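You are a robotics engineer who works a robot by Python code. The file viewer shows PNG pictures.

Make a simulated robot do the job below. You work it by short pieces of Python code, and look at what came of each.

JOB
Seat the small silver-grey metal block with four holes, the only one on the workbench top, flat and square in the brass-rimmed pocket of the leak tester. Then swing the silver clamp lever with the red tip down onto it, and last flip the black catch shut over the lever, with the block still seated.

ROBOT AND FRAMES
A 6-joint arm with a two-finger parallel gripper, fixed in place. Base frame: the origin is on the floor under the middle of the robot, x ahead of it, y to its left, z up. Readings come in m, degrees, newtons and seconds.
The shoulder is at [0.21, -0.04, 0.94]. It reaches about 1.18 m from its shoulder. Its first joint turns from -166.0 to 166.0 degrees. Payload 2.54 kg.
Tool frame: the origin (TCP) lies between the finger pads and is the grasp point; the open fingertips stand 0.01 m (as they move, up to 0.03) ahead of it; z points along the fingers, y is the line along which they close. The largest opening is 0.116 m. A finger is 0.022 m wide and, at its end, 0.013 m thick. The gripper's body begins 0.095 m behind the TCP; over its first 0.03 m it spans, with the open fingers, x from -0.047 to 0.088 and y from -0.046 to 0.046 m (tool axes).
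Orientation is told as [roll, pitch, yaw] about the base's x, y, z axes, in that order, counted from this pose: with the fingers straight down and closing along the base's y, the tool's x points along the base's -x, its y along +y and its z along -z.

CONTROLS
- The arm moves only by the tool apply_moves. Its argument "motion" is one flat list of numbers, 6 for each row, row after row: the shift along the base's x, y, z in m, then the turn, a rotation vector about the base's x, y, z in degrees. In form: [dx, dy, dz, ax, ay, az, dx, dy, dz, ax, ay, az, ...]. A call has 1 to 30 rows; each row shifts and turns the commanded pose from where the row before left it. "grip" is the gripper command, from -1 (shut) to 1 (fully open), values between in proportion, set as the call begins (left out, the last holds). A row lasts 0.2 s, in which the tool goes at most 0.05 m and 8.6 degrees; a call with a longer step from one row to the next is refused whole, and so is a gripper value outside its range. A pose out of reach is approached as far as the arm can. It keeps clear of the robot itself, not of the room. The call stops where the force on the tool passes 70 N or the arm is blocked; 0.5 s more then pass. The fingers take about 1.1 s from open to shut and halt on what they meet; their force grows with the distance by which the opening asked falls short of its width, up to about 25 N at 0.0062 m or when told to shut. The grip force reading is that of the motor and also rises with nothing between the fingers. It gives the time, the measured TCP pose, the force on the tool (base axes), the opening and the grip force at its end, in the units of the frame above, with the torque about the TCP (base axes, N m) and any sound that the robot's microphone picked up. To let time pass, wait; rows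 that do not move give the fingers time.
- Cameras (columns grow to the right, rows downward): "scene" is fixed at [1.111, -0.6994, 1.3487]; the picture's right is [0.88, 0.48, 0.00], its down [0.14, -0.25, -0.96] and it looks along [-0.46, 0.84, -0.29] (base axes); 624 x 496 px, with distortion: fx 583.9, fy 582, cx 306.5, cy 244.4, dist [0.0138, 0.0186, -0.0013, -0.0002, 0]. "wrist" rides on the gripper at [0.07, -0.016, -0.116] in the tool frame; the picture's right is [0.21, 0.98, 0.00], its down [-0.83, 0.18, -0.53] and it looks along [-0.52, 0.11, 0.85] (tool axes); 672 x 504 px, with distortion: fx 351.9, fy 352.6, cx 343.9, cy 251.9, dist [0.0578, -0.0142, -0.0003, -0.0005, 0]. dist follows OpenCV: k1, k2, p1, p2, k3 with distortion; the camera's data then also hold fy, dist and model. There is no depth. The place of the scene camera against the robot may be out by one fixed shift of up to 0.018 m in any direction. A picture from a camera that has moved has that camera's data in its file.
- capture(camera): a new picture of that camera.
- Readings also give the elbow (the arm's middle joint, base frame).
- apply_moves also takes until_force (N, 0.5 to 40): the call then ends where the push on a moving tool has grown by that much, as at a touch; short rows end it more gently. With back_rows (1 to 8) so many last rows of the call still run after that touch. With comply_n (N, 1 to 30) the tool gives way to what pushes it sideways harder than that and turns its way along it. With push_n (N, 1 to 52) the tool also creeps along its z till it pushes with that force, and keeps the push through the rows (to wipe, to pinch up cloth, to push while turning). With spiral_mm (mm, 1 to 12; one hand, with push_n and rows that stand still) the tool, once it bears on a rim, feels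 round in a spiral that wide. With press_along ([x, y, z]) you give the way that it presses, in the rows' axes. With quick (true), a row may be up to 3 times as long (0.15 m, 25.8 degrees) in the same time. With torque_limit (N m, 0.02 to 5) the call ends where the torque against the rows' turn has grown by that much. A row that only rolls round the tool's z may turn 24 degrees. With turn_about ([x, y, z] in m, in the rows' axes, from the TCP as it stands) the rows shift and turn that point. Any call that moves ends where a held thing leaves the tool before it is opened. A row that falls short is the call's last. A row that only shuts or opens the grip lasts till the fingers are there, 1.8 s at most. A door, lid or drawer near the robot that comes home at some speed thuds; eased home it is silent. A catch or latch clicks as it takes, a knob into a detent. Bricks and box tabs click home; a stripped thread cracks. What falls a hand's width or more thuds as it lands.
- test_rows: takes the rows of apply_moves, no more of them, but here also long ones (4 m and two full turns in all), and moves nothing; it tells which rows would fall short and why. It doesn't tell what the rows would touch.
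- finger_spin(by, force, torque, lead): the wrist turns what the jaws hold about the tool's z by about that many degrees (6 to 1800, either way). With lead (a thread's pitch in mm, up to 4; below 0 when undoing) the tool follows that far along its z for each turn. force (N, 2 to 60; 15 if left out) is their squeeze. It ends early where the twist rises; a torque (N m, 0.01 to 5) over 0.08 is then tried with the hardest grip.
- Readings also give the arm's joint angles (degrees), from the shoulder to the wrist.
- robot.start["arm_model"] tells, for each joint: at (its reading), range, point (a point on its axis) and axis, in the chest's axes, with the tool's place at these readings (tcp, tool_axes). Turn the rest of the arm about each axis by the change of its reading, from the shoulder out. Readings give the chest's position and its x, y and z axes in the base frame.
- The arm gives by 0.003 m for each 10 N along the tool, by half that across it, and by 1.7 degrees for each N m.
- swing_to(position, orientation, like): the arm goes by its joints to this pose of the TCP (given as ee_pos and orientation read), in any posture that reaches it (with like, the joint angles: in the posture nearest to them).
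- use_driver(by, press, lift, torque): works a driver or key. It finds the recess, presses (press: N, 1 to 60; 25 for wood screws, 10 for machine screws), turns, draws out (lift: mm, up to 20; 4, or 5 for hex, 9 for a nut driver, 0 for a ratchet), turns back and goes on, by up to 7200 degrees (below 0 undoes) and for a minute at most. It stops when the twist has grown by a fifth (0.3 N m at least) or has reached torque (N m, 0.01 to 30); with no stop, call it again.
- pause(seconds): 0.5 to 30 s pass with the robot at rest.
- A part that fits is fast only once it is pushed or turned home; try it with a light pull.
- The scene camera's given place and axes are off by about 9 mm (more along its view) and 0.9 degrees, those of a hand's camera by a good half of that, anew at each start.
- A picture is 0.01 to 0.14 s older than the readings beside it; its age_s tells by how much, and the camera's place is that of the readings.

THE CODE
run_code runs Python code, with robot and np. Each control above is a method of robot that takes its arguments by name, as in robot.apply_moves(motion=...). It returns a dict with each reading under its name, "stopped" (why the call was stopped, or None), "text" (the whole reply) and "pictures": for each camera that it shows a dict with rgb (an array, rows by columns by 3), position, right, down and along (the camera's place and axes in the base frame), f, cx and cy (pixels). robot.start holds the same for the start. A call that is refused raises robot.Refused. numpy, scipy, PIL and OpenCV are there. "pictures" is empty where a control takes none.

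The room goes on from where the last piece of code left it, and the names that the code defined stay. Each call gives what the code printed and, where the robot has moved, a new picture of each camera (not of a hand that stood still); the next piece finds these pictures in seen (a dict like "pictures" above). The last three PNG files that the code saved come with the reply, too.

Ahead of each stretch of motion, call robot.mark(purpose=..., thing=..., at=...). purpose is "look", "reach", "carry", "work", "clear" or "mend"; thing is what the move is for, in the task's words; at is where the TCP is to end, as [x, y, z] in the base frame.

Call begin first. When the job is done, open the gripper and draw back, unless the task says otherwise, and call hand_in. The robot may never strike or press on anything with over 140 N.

Request:
begin()

```text
The code runs in /workdir/runs/start0.
time_s: 0.0
ee_pos: [0.4059, 0.027, 1.2913]
orientation: [0.1, 0.0, 0.0]
wrist_force: [-0.8, -0.3, -0.2]
wrist_torque: [-0.01, -0.03, -0.02]
width: 0.1159
grasp_force: 0.1
joint angles: [-18.9, -30.4, 0.0, 57.3, 0.0, 90.0, 18.9]
elbow: [-0.0007, -0.1142, 1.3223]
chest position: [0.2107, 0.0006, 0.939]
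chest axes: [[1.0, 0.0, -0.0004], [0.0, 1.0, 0.0003], [0.0004, -0.0003, 1.0]]
at 0 s; pictures: scene, wrist
```

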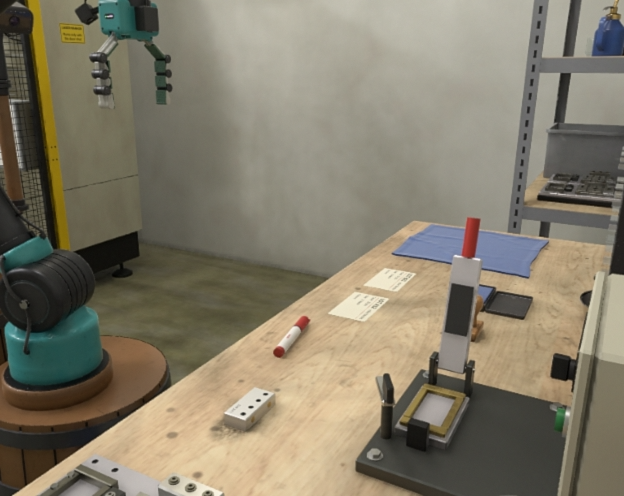

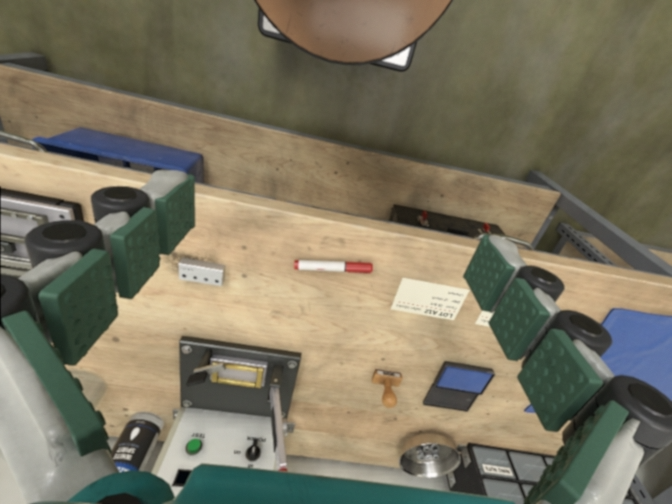

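```python
import cv2, json
from PIL import Image
s=robot.start
print(s.keys())
print(s['arm_model'])
for k,p in s['pictures'].items():
    print(k,{a:b for a,b in p.items() if a!='rgb'})
def crop(p,box,sc,name):
    im=Image.fromarray(p['rgb']).crop(box)
    im=im.resize((im.width*sc,im.height*sc),Image.BICUBIC); im.save(name)
P0=s['pictures']
crop(P0['scene'],(340,200,560,496),4,'a.png')
crop(P0['wrist'],(150,240,330,504),5,'b.png')
crop(P0['scene'],(200,370,300,450),8,'c.png')
```

```text
dict_keys(['stopped', 'text', 'time_s', 'ee_pos', 'orientation', 'wrist_force', 'wrist_torque', 'width', 'grasp_force', 'joint angles', 'elbow', 'chest position', 'chest axes', 'pictures', 'arm_model'])
{'at': [-18.95, -30.4, 0.0, 57.25, 0.0, 90.0, 18.94], 'range': [[-164.0, 164.0], [-52.0, 84.0], [0.0, 0.0], [28.0, 167.0], [-164.0, 164.0], [-115.0, 115.0], [-172.0, 172.0]], 'point': [[-0.0003, -0.0398, -0.1592], [-0.0004, -0.0398, 0.0008], [-0.0644, -0.0617, 0.116], [-0.2136, -0.1128, 0.3847], [0.1003, -0.0049, 0.5984], [0.1949, 0.0275, 0.5984], [0.195, 0.0275, 0.5334]], 'axis': [[0.0004, -0.0003, -1.0], [0.0, 0.0, 0.0], [0.0, 0.0, 0.0], [0.0, 0.0, 0.0], [0.9458, 0.3247, 0.0003], [-0.3247, 0.9458, -0.0004], [0.0004, -0.0003, -1.0]], 'slides': [False, False, False, False, False, False, False], 'tcp': [0.195, 0.0275, 0.3534], 'tool_axes': [[-1.0, -0.0001, -0.0004], [-0.0001, 1.0, -0.0003], [0.0004, -0.0003, -1.0]]}
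scene {'position': array([ 1.111 , -0.6994,  1.3487]), 'right': array([0.8792, 0.4765, 0.    ]), 'down': array([ 0.1359, -0.2508, -0.9585]), 'along': array([-0.4567,  0.8427, -0.2852]), 'f': 583.9, 'cx': 306.5, 'cy': 244.4, 'fy': 582.0, 'dist': array([ 0.0138,  0.0186, -0.0013, -0.0002,  0.    ]), 'model': 'radial', 'age_s': 0.033}
wrist {'position': array([0.3351, 0.0115, 1.407 ]), 'right': array([-2.155e-01,  9.765e-01,  6.000e-04]), 'down': array([0.8255, 0.1818, 0.5345]), 'along': array([ 0.5218,  0.1156, -0.8452]), 'f': 351.9, 'cx': 343.9, 'cy': 251.9, 'fy': 352.6, 'dist': array([ 0.0578, -0.0142, -0.0003, -0.0005,  0.    ]), 'model': 'radial', 'age_s': 0.044}
at 0 s; pictures: a.png, b.png, c.png
```

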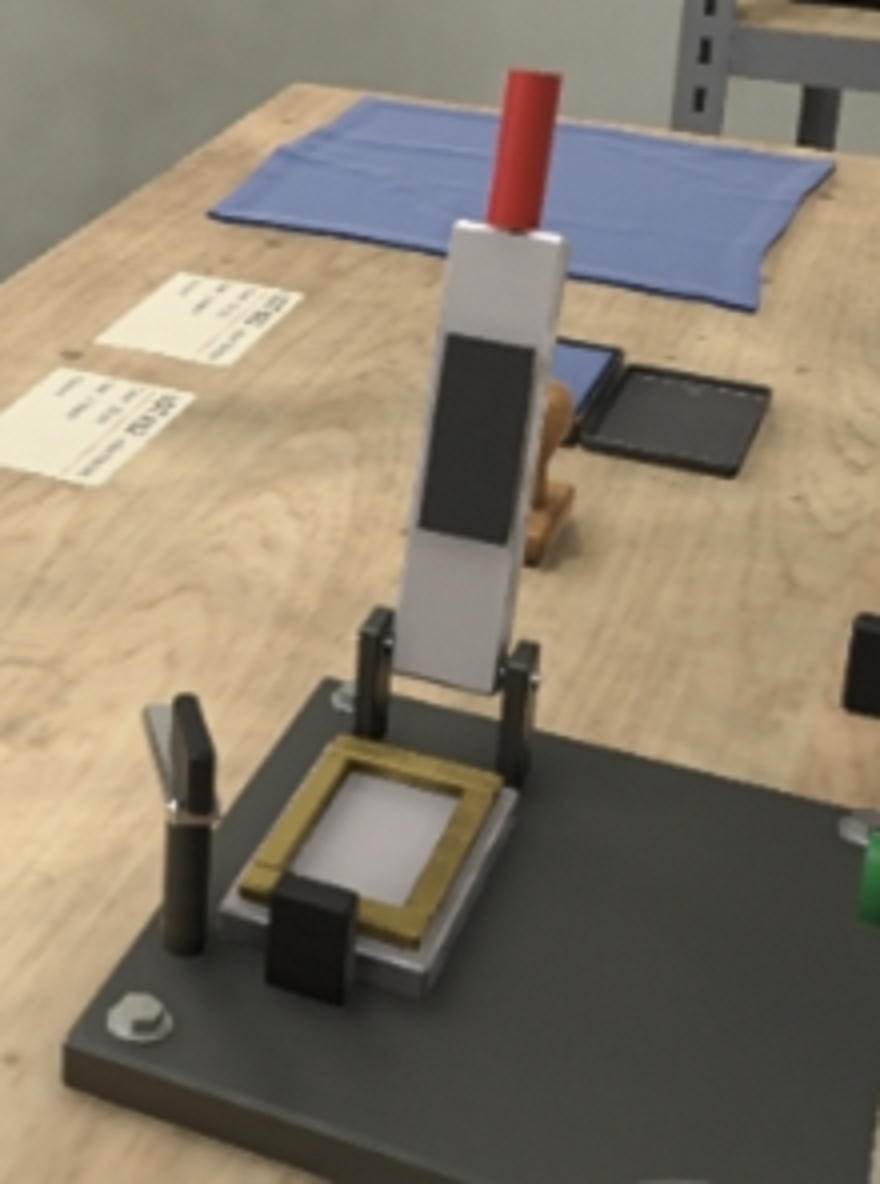

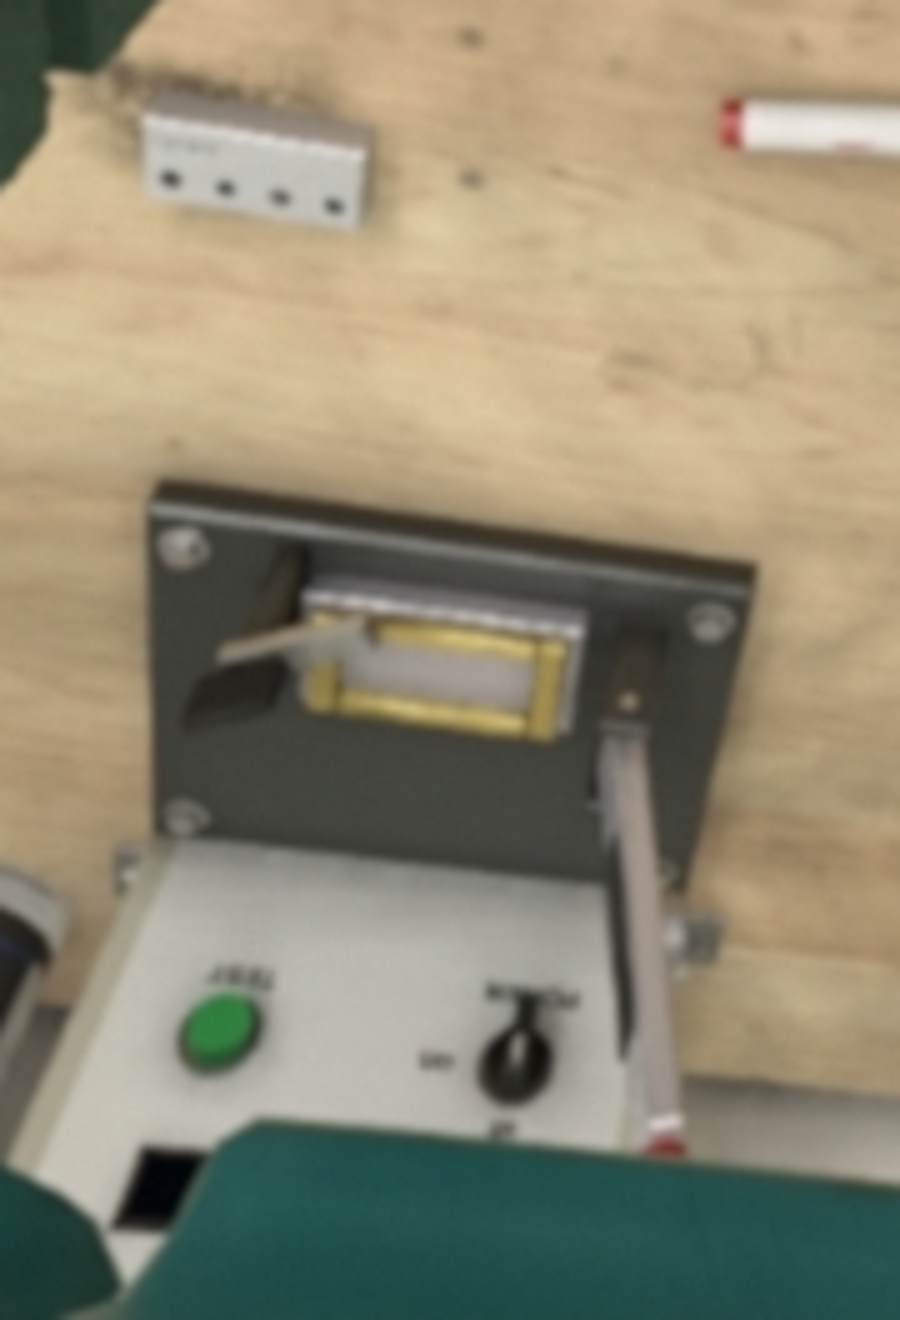

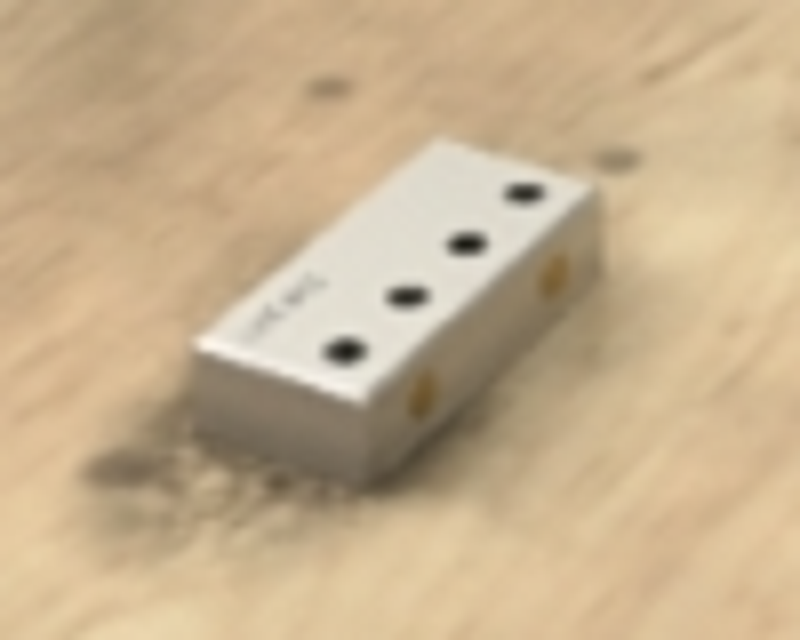

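```python
def K(p): return np.array([[p['f'],0,p['cx']],[0,p['fy'],p['cy']],[0,0,1.]])
def Rc(p):
    R=np.array([p['right'],p['down'],p['along']]).T
    u,_,v=np.linalg.svd(R); return u@v
def ray(p,uv):
    n=cv2.undistortPoints(np.array([[uv]],float),K(p),np.array(p['dist'],float))[0,0]
    d=Rc(p)@np.array([n[0],n[1],1]); return np.array(p['position']),d/np.linalg.norm(d)
def proj(p,X):
    X=np.atleast_2d(np.array(X,float)); Xc=(X-p['position'])@Rc(p)
    return cv2.projectPoints(Xc,np.zeros(3),np.zeros(3),K(p),np.array(p['dist'],float))[0][:,0]
def tri(*obs):
    A=np.zeros((3,3));b=np.zeros(3);rs=[]
    for p,uv in obs:
        o,d=ray(p,uv);M=np.eye(3)-np.outer(d,d);A+=M;b+=M@o;rs.append((o,M))
    X=np.linalg.solve(A,b)
    return X,[round(float(np.linalg.norm(M@(X-o))),4) for o,M in rs]
def onz(p,uv,z):
    o,d=ray(p,uv);return o+d*(z-o[2])/d[2]
def un(box,sc,uv): return (box[0]+(uv[0]+.5)/sc-.5,box[1]+(uv[1]+.5)/sc-.5)
np.set_printoptions(precision=4,suppress=True)
A=lambda *uv:(P0['scene'],un((340,200),4,uv))
B=lambda *uv:(P0['wrist'],un((150,240),5,uv))
C=lambda *uv:(P0['scene'],un((200,370),8,uv))
for n,o in dict(h1=(C(345,350),B(171,179)),h2=(C(407,296),B(226,188)),h3=(C(467,243),B(280,197)),h4=(C(524,193),B(334,205)),
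 c1=(C(196,343),B(145,114)),c2=(C(440,138),B(367,150)),c3=(C(597,183),B(358,229)),c4=(C(362,401),B(146,195)),
 bolt1=(A(140,1012),B(181,547)),bolt2=(A(347,695),B(710,622)),plate1=(A(65,1043),B(152,505)),plate2=(A(328,678),B(755,585)),
 br_a=(A(240,885),B(312,612)),br_b=(A(337,737),B(567,640)),br_c=(A(503,776),B(556,741)),br_d=(A(418,937),B(307,710)),
 pin=(A(365,640),B(629,698)),levtop=(A(512,232),B(665,1135)),
 catchtip=(A(155,708),B(370,630)),catchtop=(A(200,755),B(190,720))).items():
    print(n,*tri(*o))
print('marker',*tri((P0['scene'],(279,353)),(P0['wrist'],(295,264))))
crop(P0['scene'],(360,360,450,470),10,'a.png')
crop(P0['wrist'],(175,340,285,410),10,'b.png')
```

```text
h1 [ 0.7309 -0.1701  0.9322] [0.0015, 0.0015]
h2 [ 0.7309 -0.1527  0.9322] [0.0016, 0.0016]
h3 [ 0.731  -0.1354  0.9325] [0.0017, 0.0017]
h4 [ 0.7308 -0.1179  0.9324] [0.0019, 0.0019]
c1 [ 0.7074 -0.1781  0.9307] [0.0017, 0.0017]
c2 [ 0.7072 -0.1083  0.9311] [0.0023, 0.0023]
c3 [ 0.7398 -0.1097  0.9323] [0.0022, 0.0022]
c4 [ 0.7402 -0.1788  0.9309] [0.0013, 0.0013]
bolt1 [ 0.9077 -0.168   0.9332] [0.0029, 0.0029]
bolt2 [0.9059 0.0328 0.935 ] [0.002, 0.002]
plate1 [ 0.892  -0.1812  0.9272] [0.0013, 0.0013]
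plate2 [0.8923 0.0489 0.9285] [0.0046, 0.0046]
br_a [ 0.9178 -0.1154  0.9468] [0.003, 0.003]
br_b [ 0.9165 -0.0193  0.9462] [0.004, 0.004]
br_c [ 0.9723 -0.0183  0.9483] [0.0022, 0.0022]
br_d [ 0.9724 -0.1158  0.948 ] [0.0018, 0.0018]
pin [0.9162 0.0085 0.9689] [0.0042, 0.0042]
levtop [0.9457 0.0467 1.107 ] [0.0053, 0.0053]
catchtip [ 0.8786 -0.0861  0.9814] [0.0021, 0.0021]
catchtop [ 0.9124 -0.1397  1.0017] [0.0026, 0.0026]
marker [0.6771 0.0054 0.9233] [0.003, 0.003]
at 0 s; pictures: a.png, b.png
```

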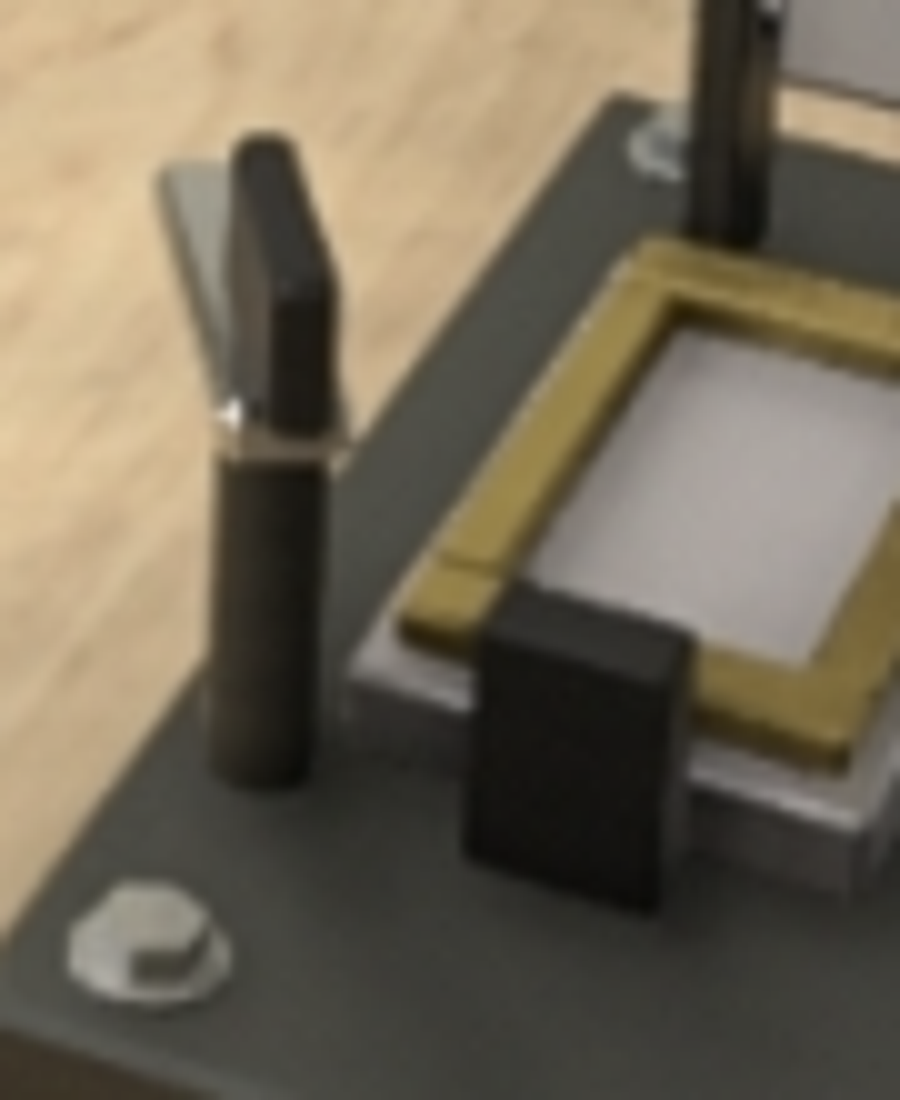

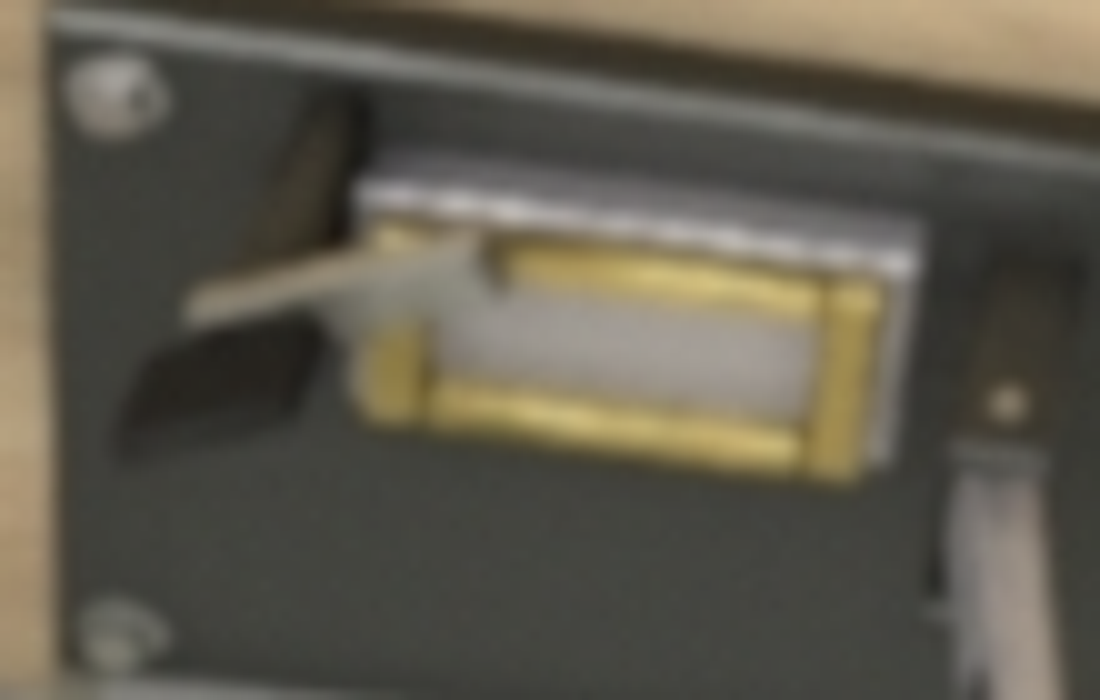

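```python
from scipy.spatial.transform import Rotation as Ro, Slerp
R0=np.diag([-1.,1,-1])
def Rof(o): return Ro.from_euler('xyz',o,degrees=True)
LOG=[robot.start]
cur=dict(p=np.array(s['ee_pos']),R=Rof(s['orientation']))
def rows_from(poses):
    out=[];p,R=cur['p'],cur['R']
    for q,Q in poses:
        out+=list(q-p)+list((Q*R.inv()).as_rotvec(degrees=True));p,R=q,Q
    return [float(x) for x in out]
def path(pts,ori=None,v=0.04,w=7.5,nmin=2):
    # bezier through control points with eased timing
    P=[cur['p']]+[np.array(x,float) for x in pts]
    R1=cur['R'] if ori is None else (ori if isinstance(ori,Ro) else Rof(ori))
    def bz(t):
        Q=list(P)
        while len(Q)>1: Q=[a*(1-t)+b*t for a,b in zip(Q,Q[1:])]
        return Q[0]
    T=np.linspace(0,1,200);X=np.array([bz(t) for t in T]);L=np.r_[0,np.cumsum(np.linalg.norm(np.diff(X,axis=0),axis=1))]+T*1e-9
    rv=(R1*cur['R'].inv()).as_rotvec()
    m=max(L[-1]/v,np.degrees(np.linalg.norm(rv))/w)
    n=max(nmin,int(np.ceil(m+1)))
    wt=np.ones(n); 
    if n>2: wt[0]=wt[-1]=.5
    S=np.cumsum(wt)/wt.sum()
    return [(bz(np.interp(u*L[-1],L,T)),Ro.from_rotvec(rv*u)*cur['R']) for u in S]
def show(r):
    print({k:r[k] for k in r if k not in('pictures','text','chest axes','chest position','elbow')})
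def run(poses,**kw):
    r=robot.apply_moves(motion=rows_from(poses),**kw);LOG.append(r)
    if r['stopped']: cur['p']=np.array(r['ee_pos']);cur['R']=Rof(r['orientation'])
    else: cur['p'],cur['R']=poses[-1]
    show(r);return r
ps=path([(0.62,-0.10,1.25),(0.72,-0.144,1.09)],[0,0,90])
print(len(ps),robot.test_rows(motion=rows_from(ps))['text'])
for tgt,o in [((0.945,-0.067,0.97),(0,0,90)),((0.945,0.055,1.15),(0,0,90)),((0.912,-0.13,1.01),(0,0,120)),((0.912,-0.13,1.01),(0,0,0))]:
    print(robot.test_rows(motion=rows_from([(np.array(tgt),Rof(o))]))['text'])
robot.mark(purpose='reach',thing='small silver-grey metal block',at=[0.724,-0.144,0.945])
r=run(ps,grip=-0.05)
```

```text
14 every row is in reach
every row is in reach
every row is in reach
every row is in reach
every row is in reach
{'stopped': None, 'time_s': 3.3, 'ee_pos': [0.7207, -0.1443, 1.0901], 'orientation': [0.0, -0.1, 90.1], 'wrist_force': [-0.5, -0.5, 0.0], 'wrist_torque': [-0.01, 0.01, 0.02], 'width': 0.0549, 'grasp_force': 0.1, 'joint angles': [11.4, 3.7, 0.0, 97.1, 0.0, 89.9, -101.5], "joints allow a turn about the tool's z of": [270.0, -70.0]}
at 3 s; pictures: scene, wrist
```

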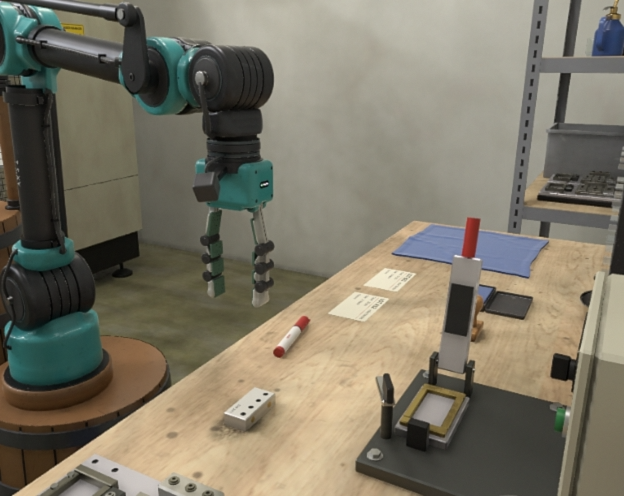

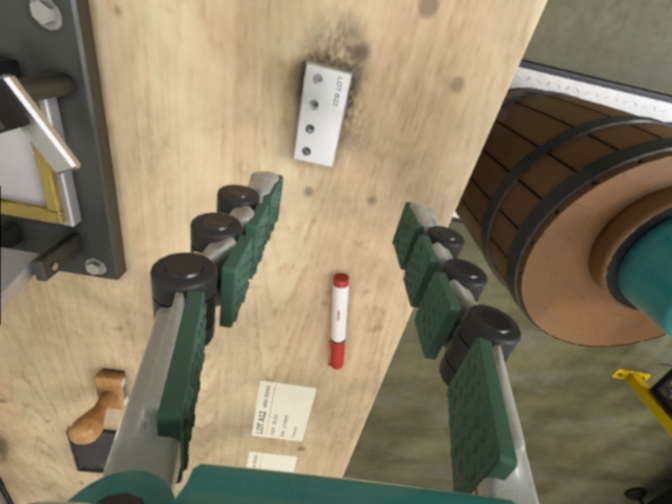

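```python
P1=dict(seen); r1=r
print({a:b for a,b in P1['wrist'].items() if a!='rgb'})
crop(P1['wrist'],(240,40,460,280),5,'a.png')
crop(P1['wrist'],(0,0,160,300),5,'b.png')
crop(P1['scene'],(180,150,300,320),7,'c.png')
```

```text
{'position': array([ 0.736 , -0.2133,  1.2051]), 'right': array([-0.9767, -0.2145, -0.0021]), 'down': array([-0.1824,  0.8253,  0.5344]), 'along': array([-0.1129,  0.5224, -0.8451]), 'f': 351.9, 'cx': 343.9, 'cy': 251.9, 'fy': 352.6, 'dist': array([ 0.0578, -0.0142, -0.0003, -0.0005,  0.    ]), 'model': 'radial', 'age_s': 0.03}
at 3 s; pictures: a.png, b.png, c.png
```

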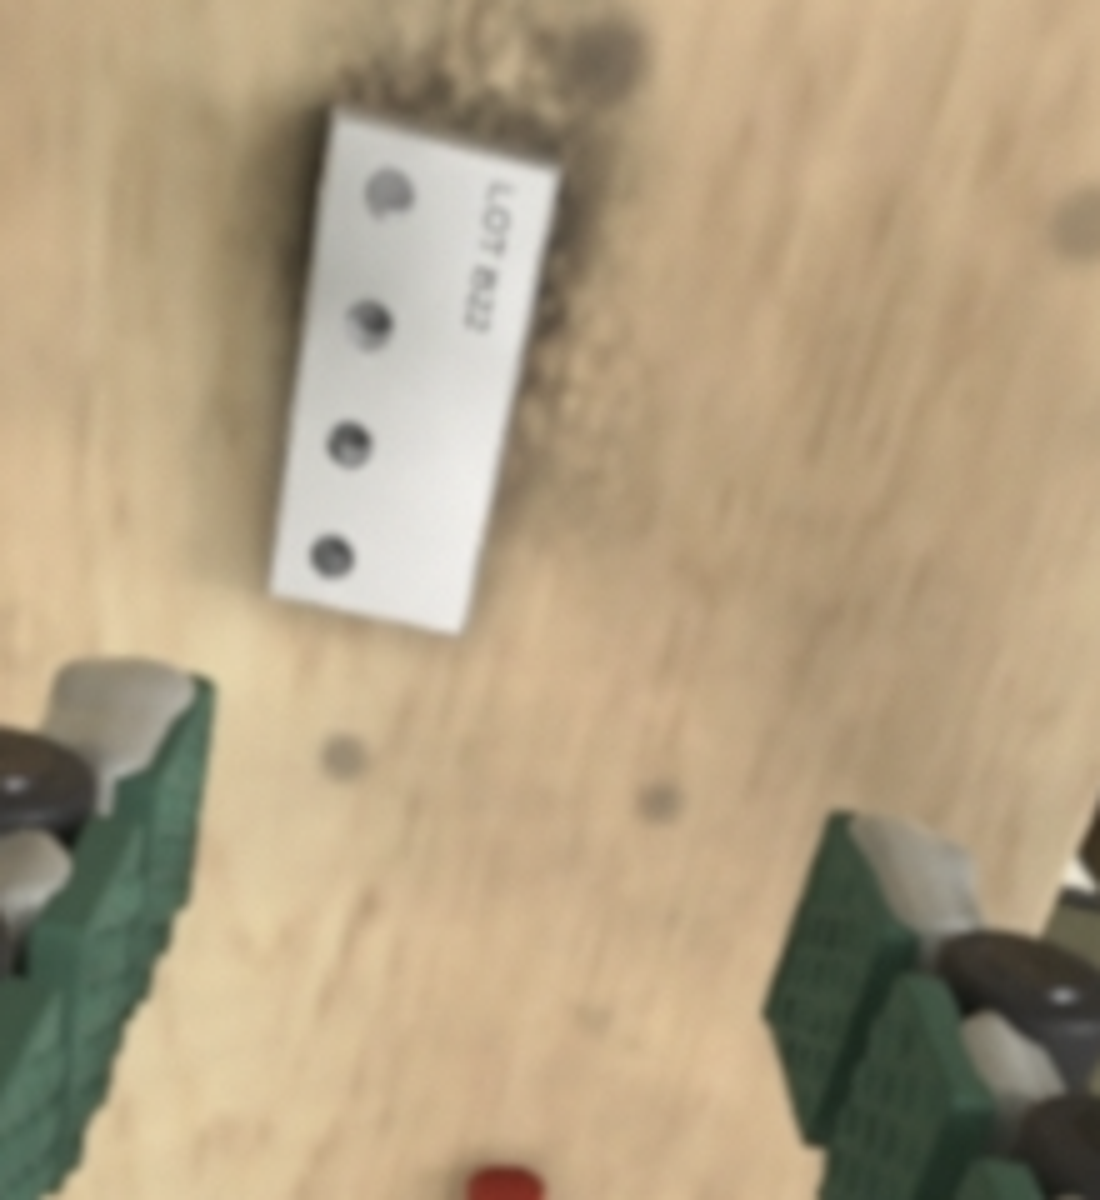

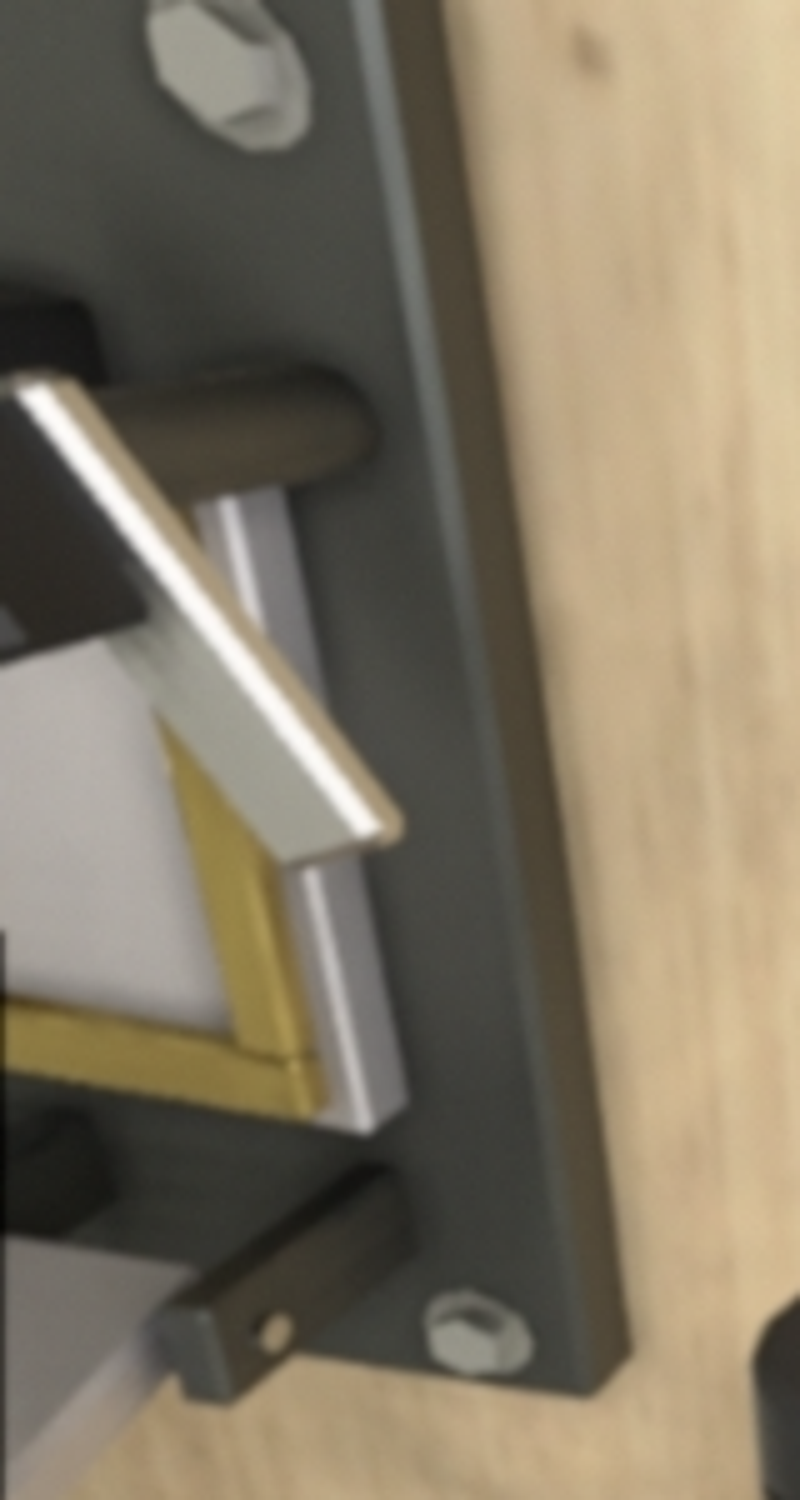

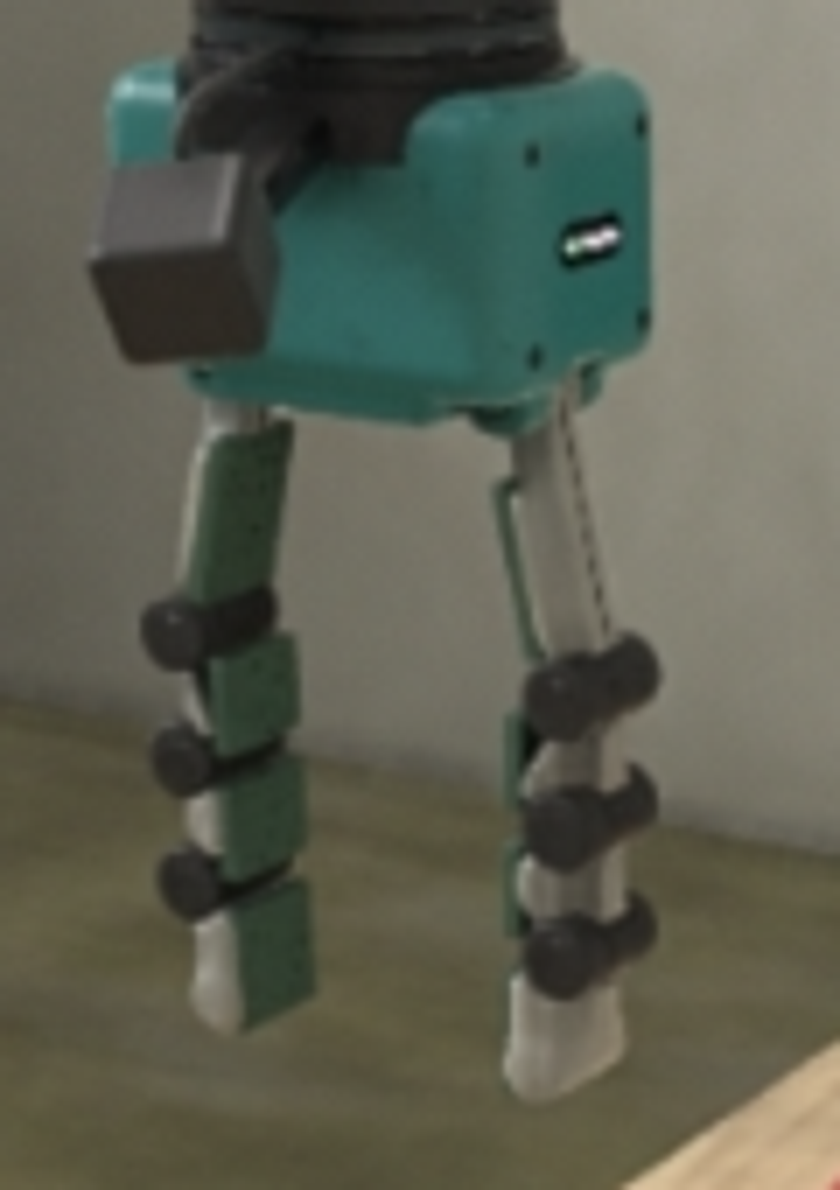

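```python
from scipy.optimize import least_squares
V={'s':P0['scene'],'w0':P0['wrist'],'w1':P1['wrist']}
TP={'w0':(np.array(s['ee_pos']),Rof(s['orientation']).as_matrix()@R0),'w1':(np.array(r1['ee_pos']),Rof(r1['orientation']).as_matrix()@R0)}
OBS=[]
def ob(v,box,sc,sig=0.6,**d):
    for n,uv in d.items(): OBS.append((v,n,np.array(un(box,sc,uv)),sig))
ob('s',(200,370),8,0.4,h1=(345,350),h2=(407,296),h3=(467,243),h4=(524,193),k1=(618,160),k2=(328,88))
ob('s',(200,370),8,0.7,c1=(196,343),c2=(440,138),c3=(597,183),c4=(362,401),k3=(125,468))
ob('w0',(150,240),5,0.4,h1=(171,179),h2=(226,188),h3=(280,197),h4=(334,205),k1=(471,180),k2=(470,37))
ob('w0',(150,240),5,0.7,c1=(145,114),c2=(367,150),c3=(358,229),c4=(146,195),plate2=(755,585),pin=(629,698),br_b=(567,640),br_a=(312,612),br_c=(556,741),br_d=(307,710),nest_b=(583,630),nest_a=(304,597))
ob('w1',(240,40),5,0.4,h1=(389,192),h2=(369,324),h3=(350,444),h4=(332,556),k1=(343,757),k2=(659,802))
ob('w1',(240,40),5,0.7,c1=(559,170),c2=(462,636),c3=(271,593),c4=(335,110),k3=(602,62))
ob('w1',(0,0),5,1.0,plate2=(590,1396),pin=(274,1332),br_b=(305,1118),nest_b=(367,1133))
ob('s',(340,200),4,0.8,plate2=(328,678),br_a=(240,885),br_b=(337,737),br_c=(503,776),br_d=(418,937),nest_a=(221,908))
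# finger pad corners: (view, pose key, sx, sy, width, uv)
FO=[('w1','w1',1,-1,.0549,un((240,40),5,(214,680))),('w1','w1',-1,-1,.0549,un((240,40),5,(190,905))),('w1','w1',1,1,.0549,un((240,40),5,(832,812))),('w1','w1',-1,1,.0549,un((240,40),5,(765,1015))),
('s','w1',1,1,.0549,un((180,150),7,(247,1032))),('s','w1',-1,1,.0549,un((180,150),7,(316,992)))]
def adj(p,e):
    R=Rc(p);q=dict(p);q['position']=np.array(p['position'])+R@e[:3];R2=R@Ro.from_rotvec(e[3:6]).as_matrix()
    q['right'],q['down'],q['along']=R2.T;return q
def BA(extra=None,verbose=True):
    global EW,ES,PT,FP,VC
    names=sorted({n for v,n,_,_ in OBS if len({v2 for v2,n2,_,_ in OBS if n2==n})>1})
    X0=[tri(*[(V[v],uv) for v,n2,uv,_ in OBS if n2==n])[0] for n in names]
    wv=[v for v in V if v!='s']
    x0=np.r_[np.zeros(12),0.011,0.02,0,np.zeros(6*len(wv)),np.ravel(X0)];o=15+6*len(wv)
    def cams(x):
        c={v:adj(V[v],x[:6]+x[15+6*i:21+6*i]) for i,v in enumerate(wv)};c['s']=adj(V['s'],x[6:12]);return c
    def f(x):
        c=cams(x);P=dict(zip(names,x[o:].reshape(-1,3)));res=[x[:3]/.003,x[3:6]/.006,x[6:9]/[.008,.008,.012],x[9:12]/.011,[(x[12]-.011)/.002,x[14]/.0007]]
        res.append((x[15:o].reshape(-1,6)/[.0004,.0004,.0004,.001,.001,.001]).ravel())
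        for v in V:
            L=[(P[n],uv,sg) for v2,n,uv,sg in OBS if v2==v and n in P]
            if L: res.append(((proj(c[v],[l[0] for l in L])-[l[1] for l in L])/np.array([l[2] for l in L])[:,None]).ravel())
        for v,k,sx,sy,w,uv in FO:
            res.append((proj(c[v],TP[k][0]+TP[k][1]@[sx*x[12],sy*(w/2+x[14]),x[13]])[0]-uv)/1.0)
        if extra: res.append(extra(P))
        return np.concatenate(res)
    so=least_squares(f,x0,x_scale=0.001,loss='soft_l1',f_scale=1.5);x=so.x
    sd=np.sqrt(np.diag(np.linalg.pinv(so.jac.T@so.jac)))
    EW,ES,FP=x[:6],x[6:12],x[12:15];PT=dict(zip(names,x[o:].reshape(-1,3)));VC=cams(x)
    print('rms',np.sqrt(np.mean(so.fun**2)),'EW',EW,'ES',ES,'FP',FP,sd[12:15])
    if verbose:
        for n,q in zip(names,sd[o:].reshape(-1,3)): print(n,PT[n],q,[(v,round(float(np.linalg.norm(proj(VC[v],PT[n])[0]-uv)),1)) for v,n2,uv,_ in OBS if n2==n])
def flat(P,groups):
    out=[]
    for g,sg in groups:
        z=np.array([P[n][2] for n in g if n in P]);out+=list((z-z.mean())/sg)
    return np.array(out)
G=[(['h1','h2','h3','h4','c1','c2','c3','c4'],.0004),(['k1','k2','k3'],.0002),(['br_a','br_b','br_c','br_d'],.0005)]
BA(lambda P:flat(P,G))
```

```text
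rms 0.4413735051738501 EW [ 0.0018  0.0008  0.0001 -0.0052 -0.0003  0.0016] ES [ 0.0071  0.0046 -0.0199 -0.0121  0.0041 -0.0036] FP [ 0.0108  0.0282 -0.0001] [0.0003 0.0034 0.0004]
br_a [ 0.9371 -0.1194  0.9348] [0.0016 0.0015 0.0038] [('w0', 0.5), ('s', 0.3)]
br_b [ 0.9367 -0.0209  0.9348] [0.0016 0.0013 0.0037] [('w0', 1.5), ('w1', 0.4), ('s', 0.4)]
br_c [ 0.9928 -0.0193  0.9351] [0.002  0.0017 0.0038] [('w0', 0.8), ('s', 0.3)]
br_d [ 0.9924 -0.1196  0.9351] [0.0019 0.0017 0.0038] [('w0', 0.9), ('s', 0.3)]
c1 [ 0.7224 -0.184   0.9168] [0.0008 0.001  0.0036] [('s', 0.5), ('w0', 0.7), ('w1', 0.1)]
c2 [ 0.7228 -0.113   0.9167] [0.0007 0.0009 0.0036] [('s', 0.4), ('w0', 1.2), ('w1', 0.3)]
c3 [ 0.7553 -0.1136  0.917 ] [0.0007 0.0008 0.0036] [('s', 0.3), ('w0', 0.1), ('w1', 0.2)]
c4 [ 0.7555 -0.1845  0.9168] [0.0007 0.001  0.0036] [('s', 0.5), ('w0', 0.2), ('w1', 0.1)]
h1 [ 0.7462 -0.1759  0.9171] [0.0006 0.0009 0.0035] [('s', 0.3), ('w0', 0.1), ('w1', 0.1)]
h2 [ 0.7461 -0.1578  0.9171] [0.0006 0.0008 0.0035] [('s', 0.1), ('w0', 0.2), ('w1', 0.0)]
h3 [ 0.7462 -0.1399  0.9171] [0.0006 0.0008 0.0035] [('s', 0.1), ('w0', 0.2), ('w1', 0.1)]
h4 [ 0.7462 -0.1219  0.917 ] [0.0005 0.0007 0.0035] [('s', 0.1), ('w0', 0.1), ('w1', 0.0)]
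k1 [ 0.7394 -0.0801  0.8994] [0.0006 0.0007 0.0035] [('s', 0.1), ('w0', 0.1), ('w1', 0.1)]
k2 [ 0.6796 -0.0841  0.8994] [0.0007 0.0007 0.0035] [('s', 0.2), ('w0', 0.2), ('w1', 0.3)]
k3 [ 0.7185 -0.1975  0.8994] [0.0008 0.0011 0.0035] [('s', 0.5), ('w1', 0.2)]
nest_a [ 0.9338 -0.1247  0.929 ] [0.0016 0.0015 0.0039] [('w0', 0.4), ('s', 0.3)]
nest_b [ 0.932  -0.0156  0.929 ] [0.002  0.0015 0.004 ] [('w0', 0.1), ('w1', 0.1)]
pin [0.9334 0.0077 0.9568] [0.002  0.0016 0.0038] [('w0', 0.0), ('w1', 0.0)]
plate2 [0.9115 0.0499 0.9139] [0.0015 0.0016 0.0039] [('w0', 0.7), ('w1', 0.2), ('s', 0.9)]
at 3 s; pictures: none, as the robot has not moved
```

```python
robot.mark(purpose='reach',thing='small silver-grey metal block',at=[0.739,-0.149,0.936])
r=run(path([(0.739,-0.149,1.03),(0.739,-0.149,0.962)],[0,0,90],v=0.03))
```

```text
{'stopped': None, 'time_s': 5.6, 'ee_pos': [0.74, -0.149, 0.9641], 'orientation': [-0.2, -0.2, 90.0], 'wrist_force': [0.2, 0.0, 0.2], 'wrist_torque': [0.01, -0.07, 0.0], 'width': 0.0549, 'grasp_force': 0.1, 'joint angles': [11.7, 10.6, 0.0, 115.1, 0.2, 89.8, -101.6], "joints allow a turn about the tool's z of": [270.0, -70.0]}
at 6 s; pictures: scene, wrist
```

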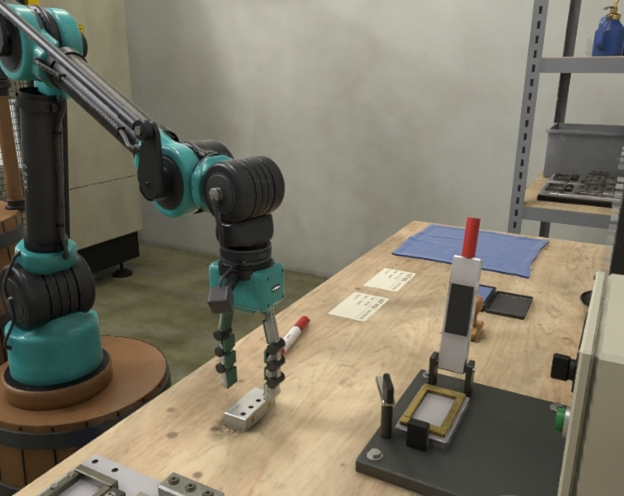

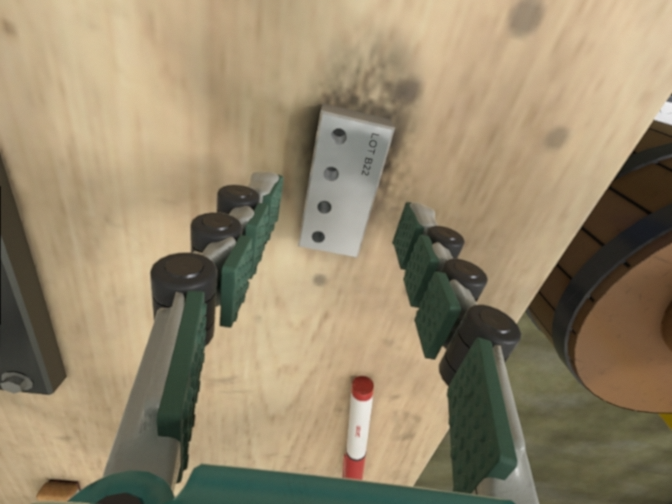

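```python
def addview(k,r):
    V[k]=seen['wrist'];TP[k]=(np.array(r['ee_pos']),Rof(r['orientation']).as_matrix()@R0)
    print(k,(V[k]['position']-TP[k][0])@TP[k][1])
addview('w2',r);P2=dict(seen)
print((V['w1']['position']-TP['w1'][0])@TP['w1'][1],(V['w0']['position']-TP['w0'][0])@TP['w0'][1])
c=robot.capture(camera='wrist');print(c['text'])
crop(P2['wrist'],(260,70,440,300),6,'a.png')
crop(P2['scene'],(200,330,300,440),10,'c.png')
```

```text
w2 [ 0.0706 -0.0157 -0.1152]
[ 0.0688 -0.0152 -0.1151] [ 0.0708 -0.0153 -0.1157]
taken
at 6 s; pictures: a.png, c.png
```

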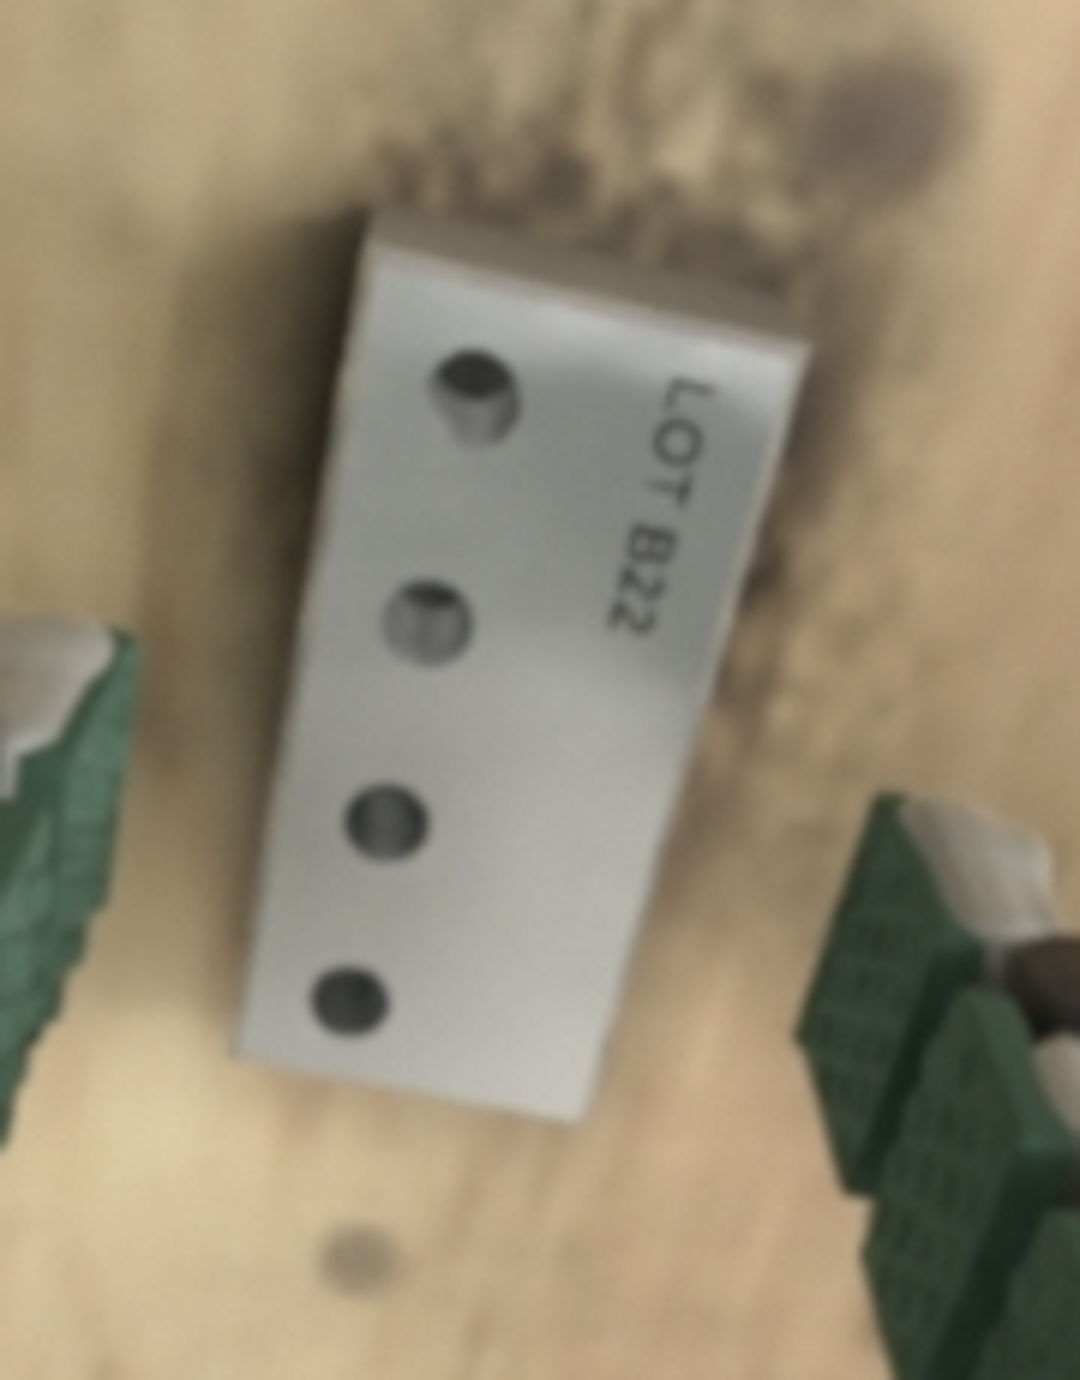

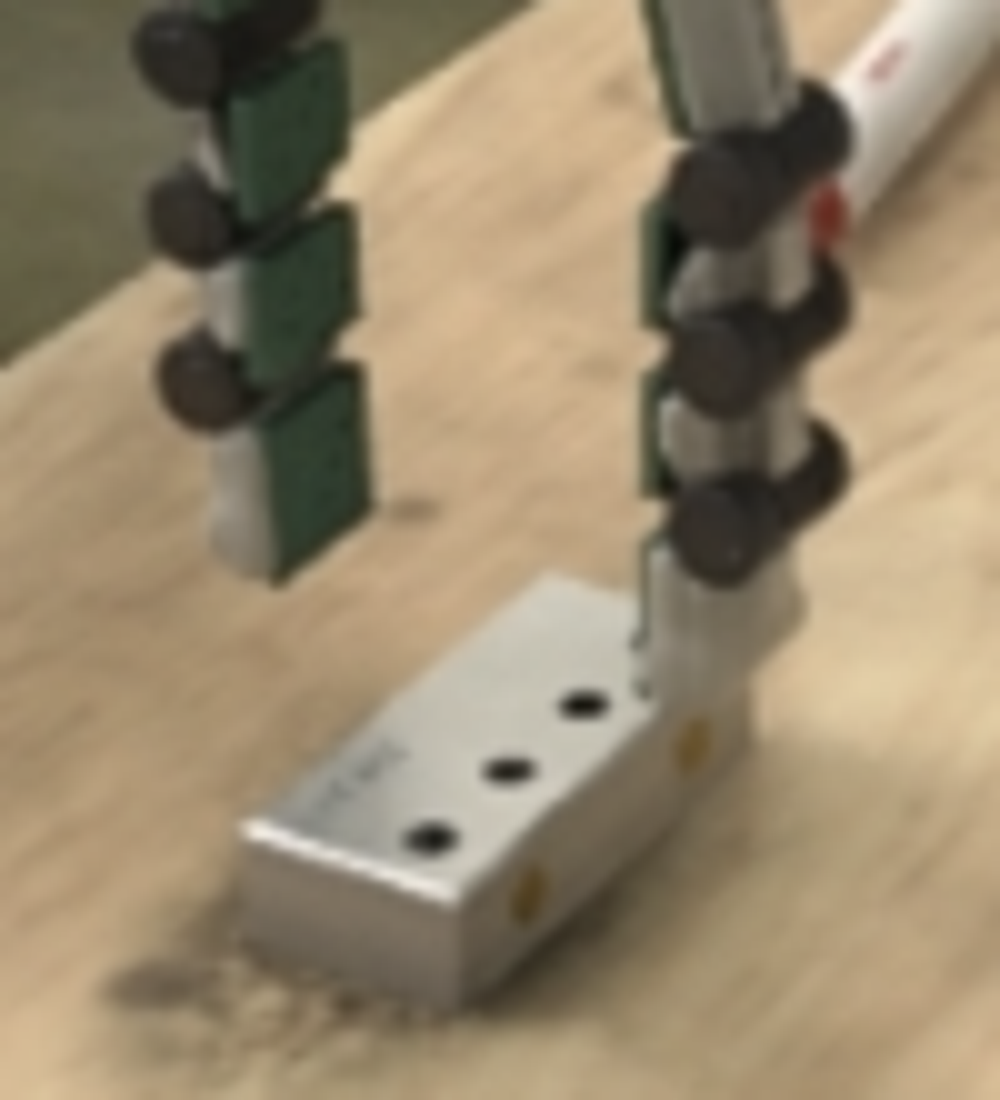

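```python
ob('w2',(260,70),6,0.4,h1=(475,397),h2=(428,622),h3=(387,822),h4=(350,1001),k1=(359,1260))
ob('w2',(260,70),6,0.8,c1=(810,346),c2=(584,1124),c3=(236,1054),c4=(368,245),k3=(878,130))
ob('w2',(0,0),1,0.9,k4=(526,16),k5=(556,137),plate2=(51,393))
ob('w1',(0,0),1,0.9,k4=(428.5,6.5),k5=(457,85))
FO+=[('w2','w2',1,-1,.0549,un((260,70),6,(139,635))),('w2','w2',-1,-1,.0549,un((260,70),6,(107,905))),('w2','w2',1,1,.0549,un((260,70),6,(878,794))),('w2','w2',-1,1,.0549,un((260,70),6,(796,1037))),
('s','w2',1,1,.0549,un((200,330),10,(280,586))),('s','w2',-1,1,.0549,un((200,330),10,(375,510)))]
G[1]=(['k1','k2','k3','k4','k5'],.0002)
BA(lambda P:flat(P,G))
print(np.mean([PT['c%d'%i] for i in (1,2,3,4)],0))
```

```text
rms 0.4893814058784978 EW [ 0.0022  0.0013  0.0003 -0.002  -0.0018 -0.0013] ES [ 0.0077  0.0049 -0.0223 -0.0133  0.0035 -0.005 ] FP [0.0109 0.03   0.0002] [0.0002 0.0032 0.0003]
br_a [ 0.9383 -0.1196  0.9333] [0.0013 0.0014 0.0032] [('w0', 0.6), ('s', 0.3)]
br_b [ 0.9381 -0.0208  0.9332] [0.0011 0.0012 0.0032] [('w0', 1.8), ('w1', 0.7), ('s', 0.4)]
br_c [ 0.994  -0.0192  0.9335] [0.0016 0.0016 0.0032] [('w0', 0.5), ('s', 0.2)]
br_d [ 0.9937 -0.1197  0.9336] [0.0015 0.0015 0.0032] [('w0', 0.7), ('s', 0.3)]
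c1 [ 0.7232 -0.1853  0.9151] [0.0004 0.0006 0.0031] [('s', 0.6), ('w0', 0.6), ('w1', 0.4), ('w2', 0.4)]
c2 [ 0.7236 -0.114   0.9151] [0.0004 0.0007 0.0031] [('s', 0.4), ('w0', 1.2), ('w1', 0.2), ('w2', 0.2)]
c3 [ 0.7563 -0.1145  0.9153] [0.0004 0.0007 0.0031] [('s', 0.4), ('w0', 0.1), ('w1', 0.4), ('w2', 0.5)]
c4 [ 0.7566 -0.1855  0.9152] [0.0004 0.0006 0.0031] [('s', 0.5), ('w0', 0.2), ('w1', 0.3), ('w2', 0.3)]
h1 [ 0.747  -0.1768  0.9156] [0.0003 0.0006 0.0031] [('s', 0.2), ('w0', 0.2), ('w1', 0.3), ('w2', 0.2)]
h2 [ 0.7471 -0.1587  0.9155] [0.0003 0.0006 0.0031] [('s', 0.1), ('w0', 0.2), ('w1', 0.1), ('w2', 0.0)]
h3 [ 0.7471 -0.1407  0.9155] [0.0003 0.0006 0.0031] [('s', 0.1), ('w0', 0.2), ('w1', 0.1), ('w2', 0.1)]
h4 [ 0.7472 -0.1227  0.9154] [0.0003 0.0006 0.0031] [('s', 0.1), ('w0', 0.1), ('w1', 0.1), ('w2', 0.1)]
k1 [ 0.7402 -0.0808  0.8976] [0.0003 0.0006 0.0031] [('s', 0.1), ('w0', 0.2), ('w1', 0.1), ('w2', 0.0)]
k2 [ 0.6803 -0.085   0.8976] [0.0005 0.0006 0.0031] [('s', 0.2), ('w0', 0.2), ('w1', 0.2)]
k3 [ 0.7195 -0.1986  0.8976] [0.0005 0.0007 0.0031] [('s', 0.5), ('w1', 0.1), ('w2', 0.2)]
k4 [ 0.6791 -0.2356  0.8976] [0.0006 0.0008 0.0031] [('w2', 0.5), ('w1', 1.0)]
k5 [ 0.6402 -0.1934  0.8976] [0.0008 0.0008 0.0031] [('w2', 0.5), ('w1', 0.7)]
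nest_a [ 0.9351 -0.1249  0.9274] [0.0013 0.0014 0.0033] [('w0', 0.3), ('s', 0.2)]
nest_b [ 0.9336 -0.0154  0.9272] [0.0018 0.0015 0.0037] [('w0', 0.2), ('w1', 0.2)]
pin [0.9347 0.0081 0.9552] [0.0017 0.0015 0.0035] [('w0', 0.4), ('w1', 0.3)]
plate2 [0.9128 0.0499 0.9126] [0.0011 0.0014 0.0032] [('w0', 1.1), ('w1', 0.3), ('s', 0.8), ('w2', 0.2)]
[ 0.7399 -0.1498  0.9152]
at 6 s; pictures: none, as the robot has not moved
```

```python
robot.mark(purpose='reach',thing='small silver-grey metal block',at=[0.74,-0.1497,0.937])
r=run(path([(0.739,-0.1496,0.9352)],[0,0,89.8],v=0.02))
def grip(g):
    r=robot.apply_moves(motion=[0]*6,grip=g);LOG.append(r);show(r);return r
r=grip(-1)
```

```text
{'stopped': None, 'time_s': 6.6, 'ee_pos': [0.739, -0.1489, 0.9383], 'orientation': [-0.2, -0.2, 90.0], 'wrist_force': [0.2, -0.6, 0.6], 'wrist_torque': [0.0, 0.0, -0.01], 'width': 0.0549, 'grasp_force': 0.0, 'joint angles': [11.7, 12.0, 0.0, 119.0, 0.2, 89.7, -101.6], "joints allow a turn about the tool's z of": [270.0, -70.0]}
{'stopped': None, 'time_s': 7.6, 'ee_pos': [0.7389, -0.1506, 0.9374], 'orientation': [-0.2, -0.2, 90.0], 'wrist_force': [0.3, 0.5, 0.0], 'mean force': [0.08, 0.6, 0.53], 'wrist_torque': [-0.01, -0.03, -0.01], 'width': 0.0337, 'grasp_force': 24.8, 'joint angles': [11.8, 12.0, 0.0, 118.9, 0.2, 89.8, -101.7], "joints allow a turn about the tool's z of": [270.0, -70.0]}
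at 8 s; pictures: scene, wrist
```

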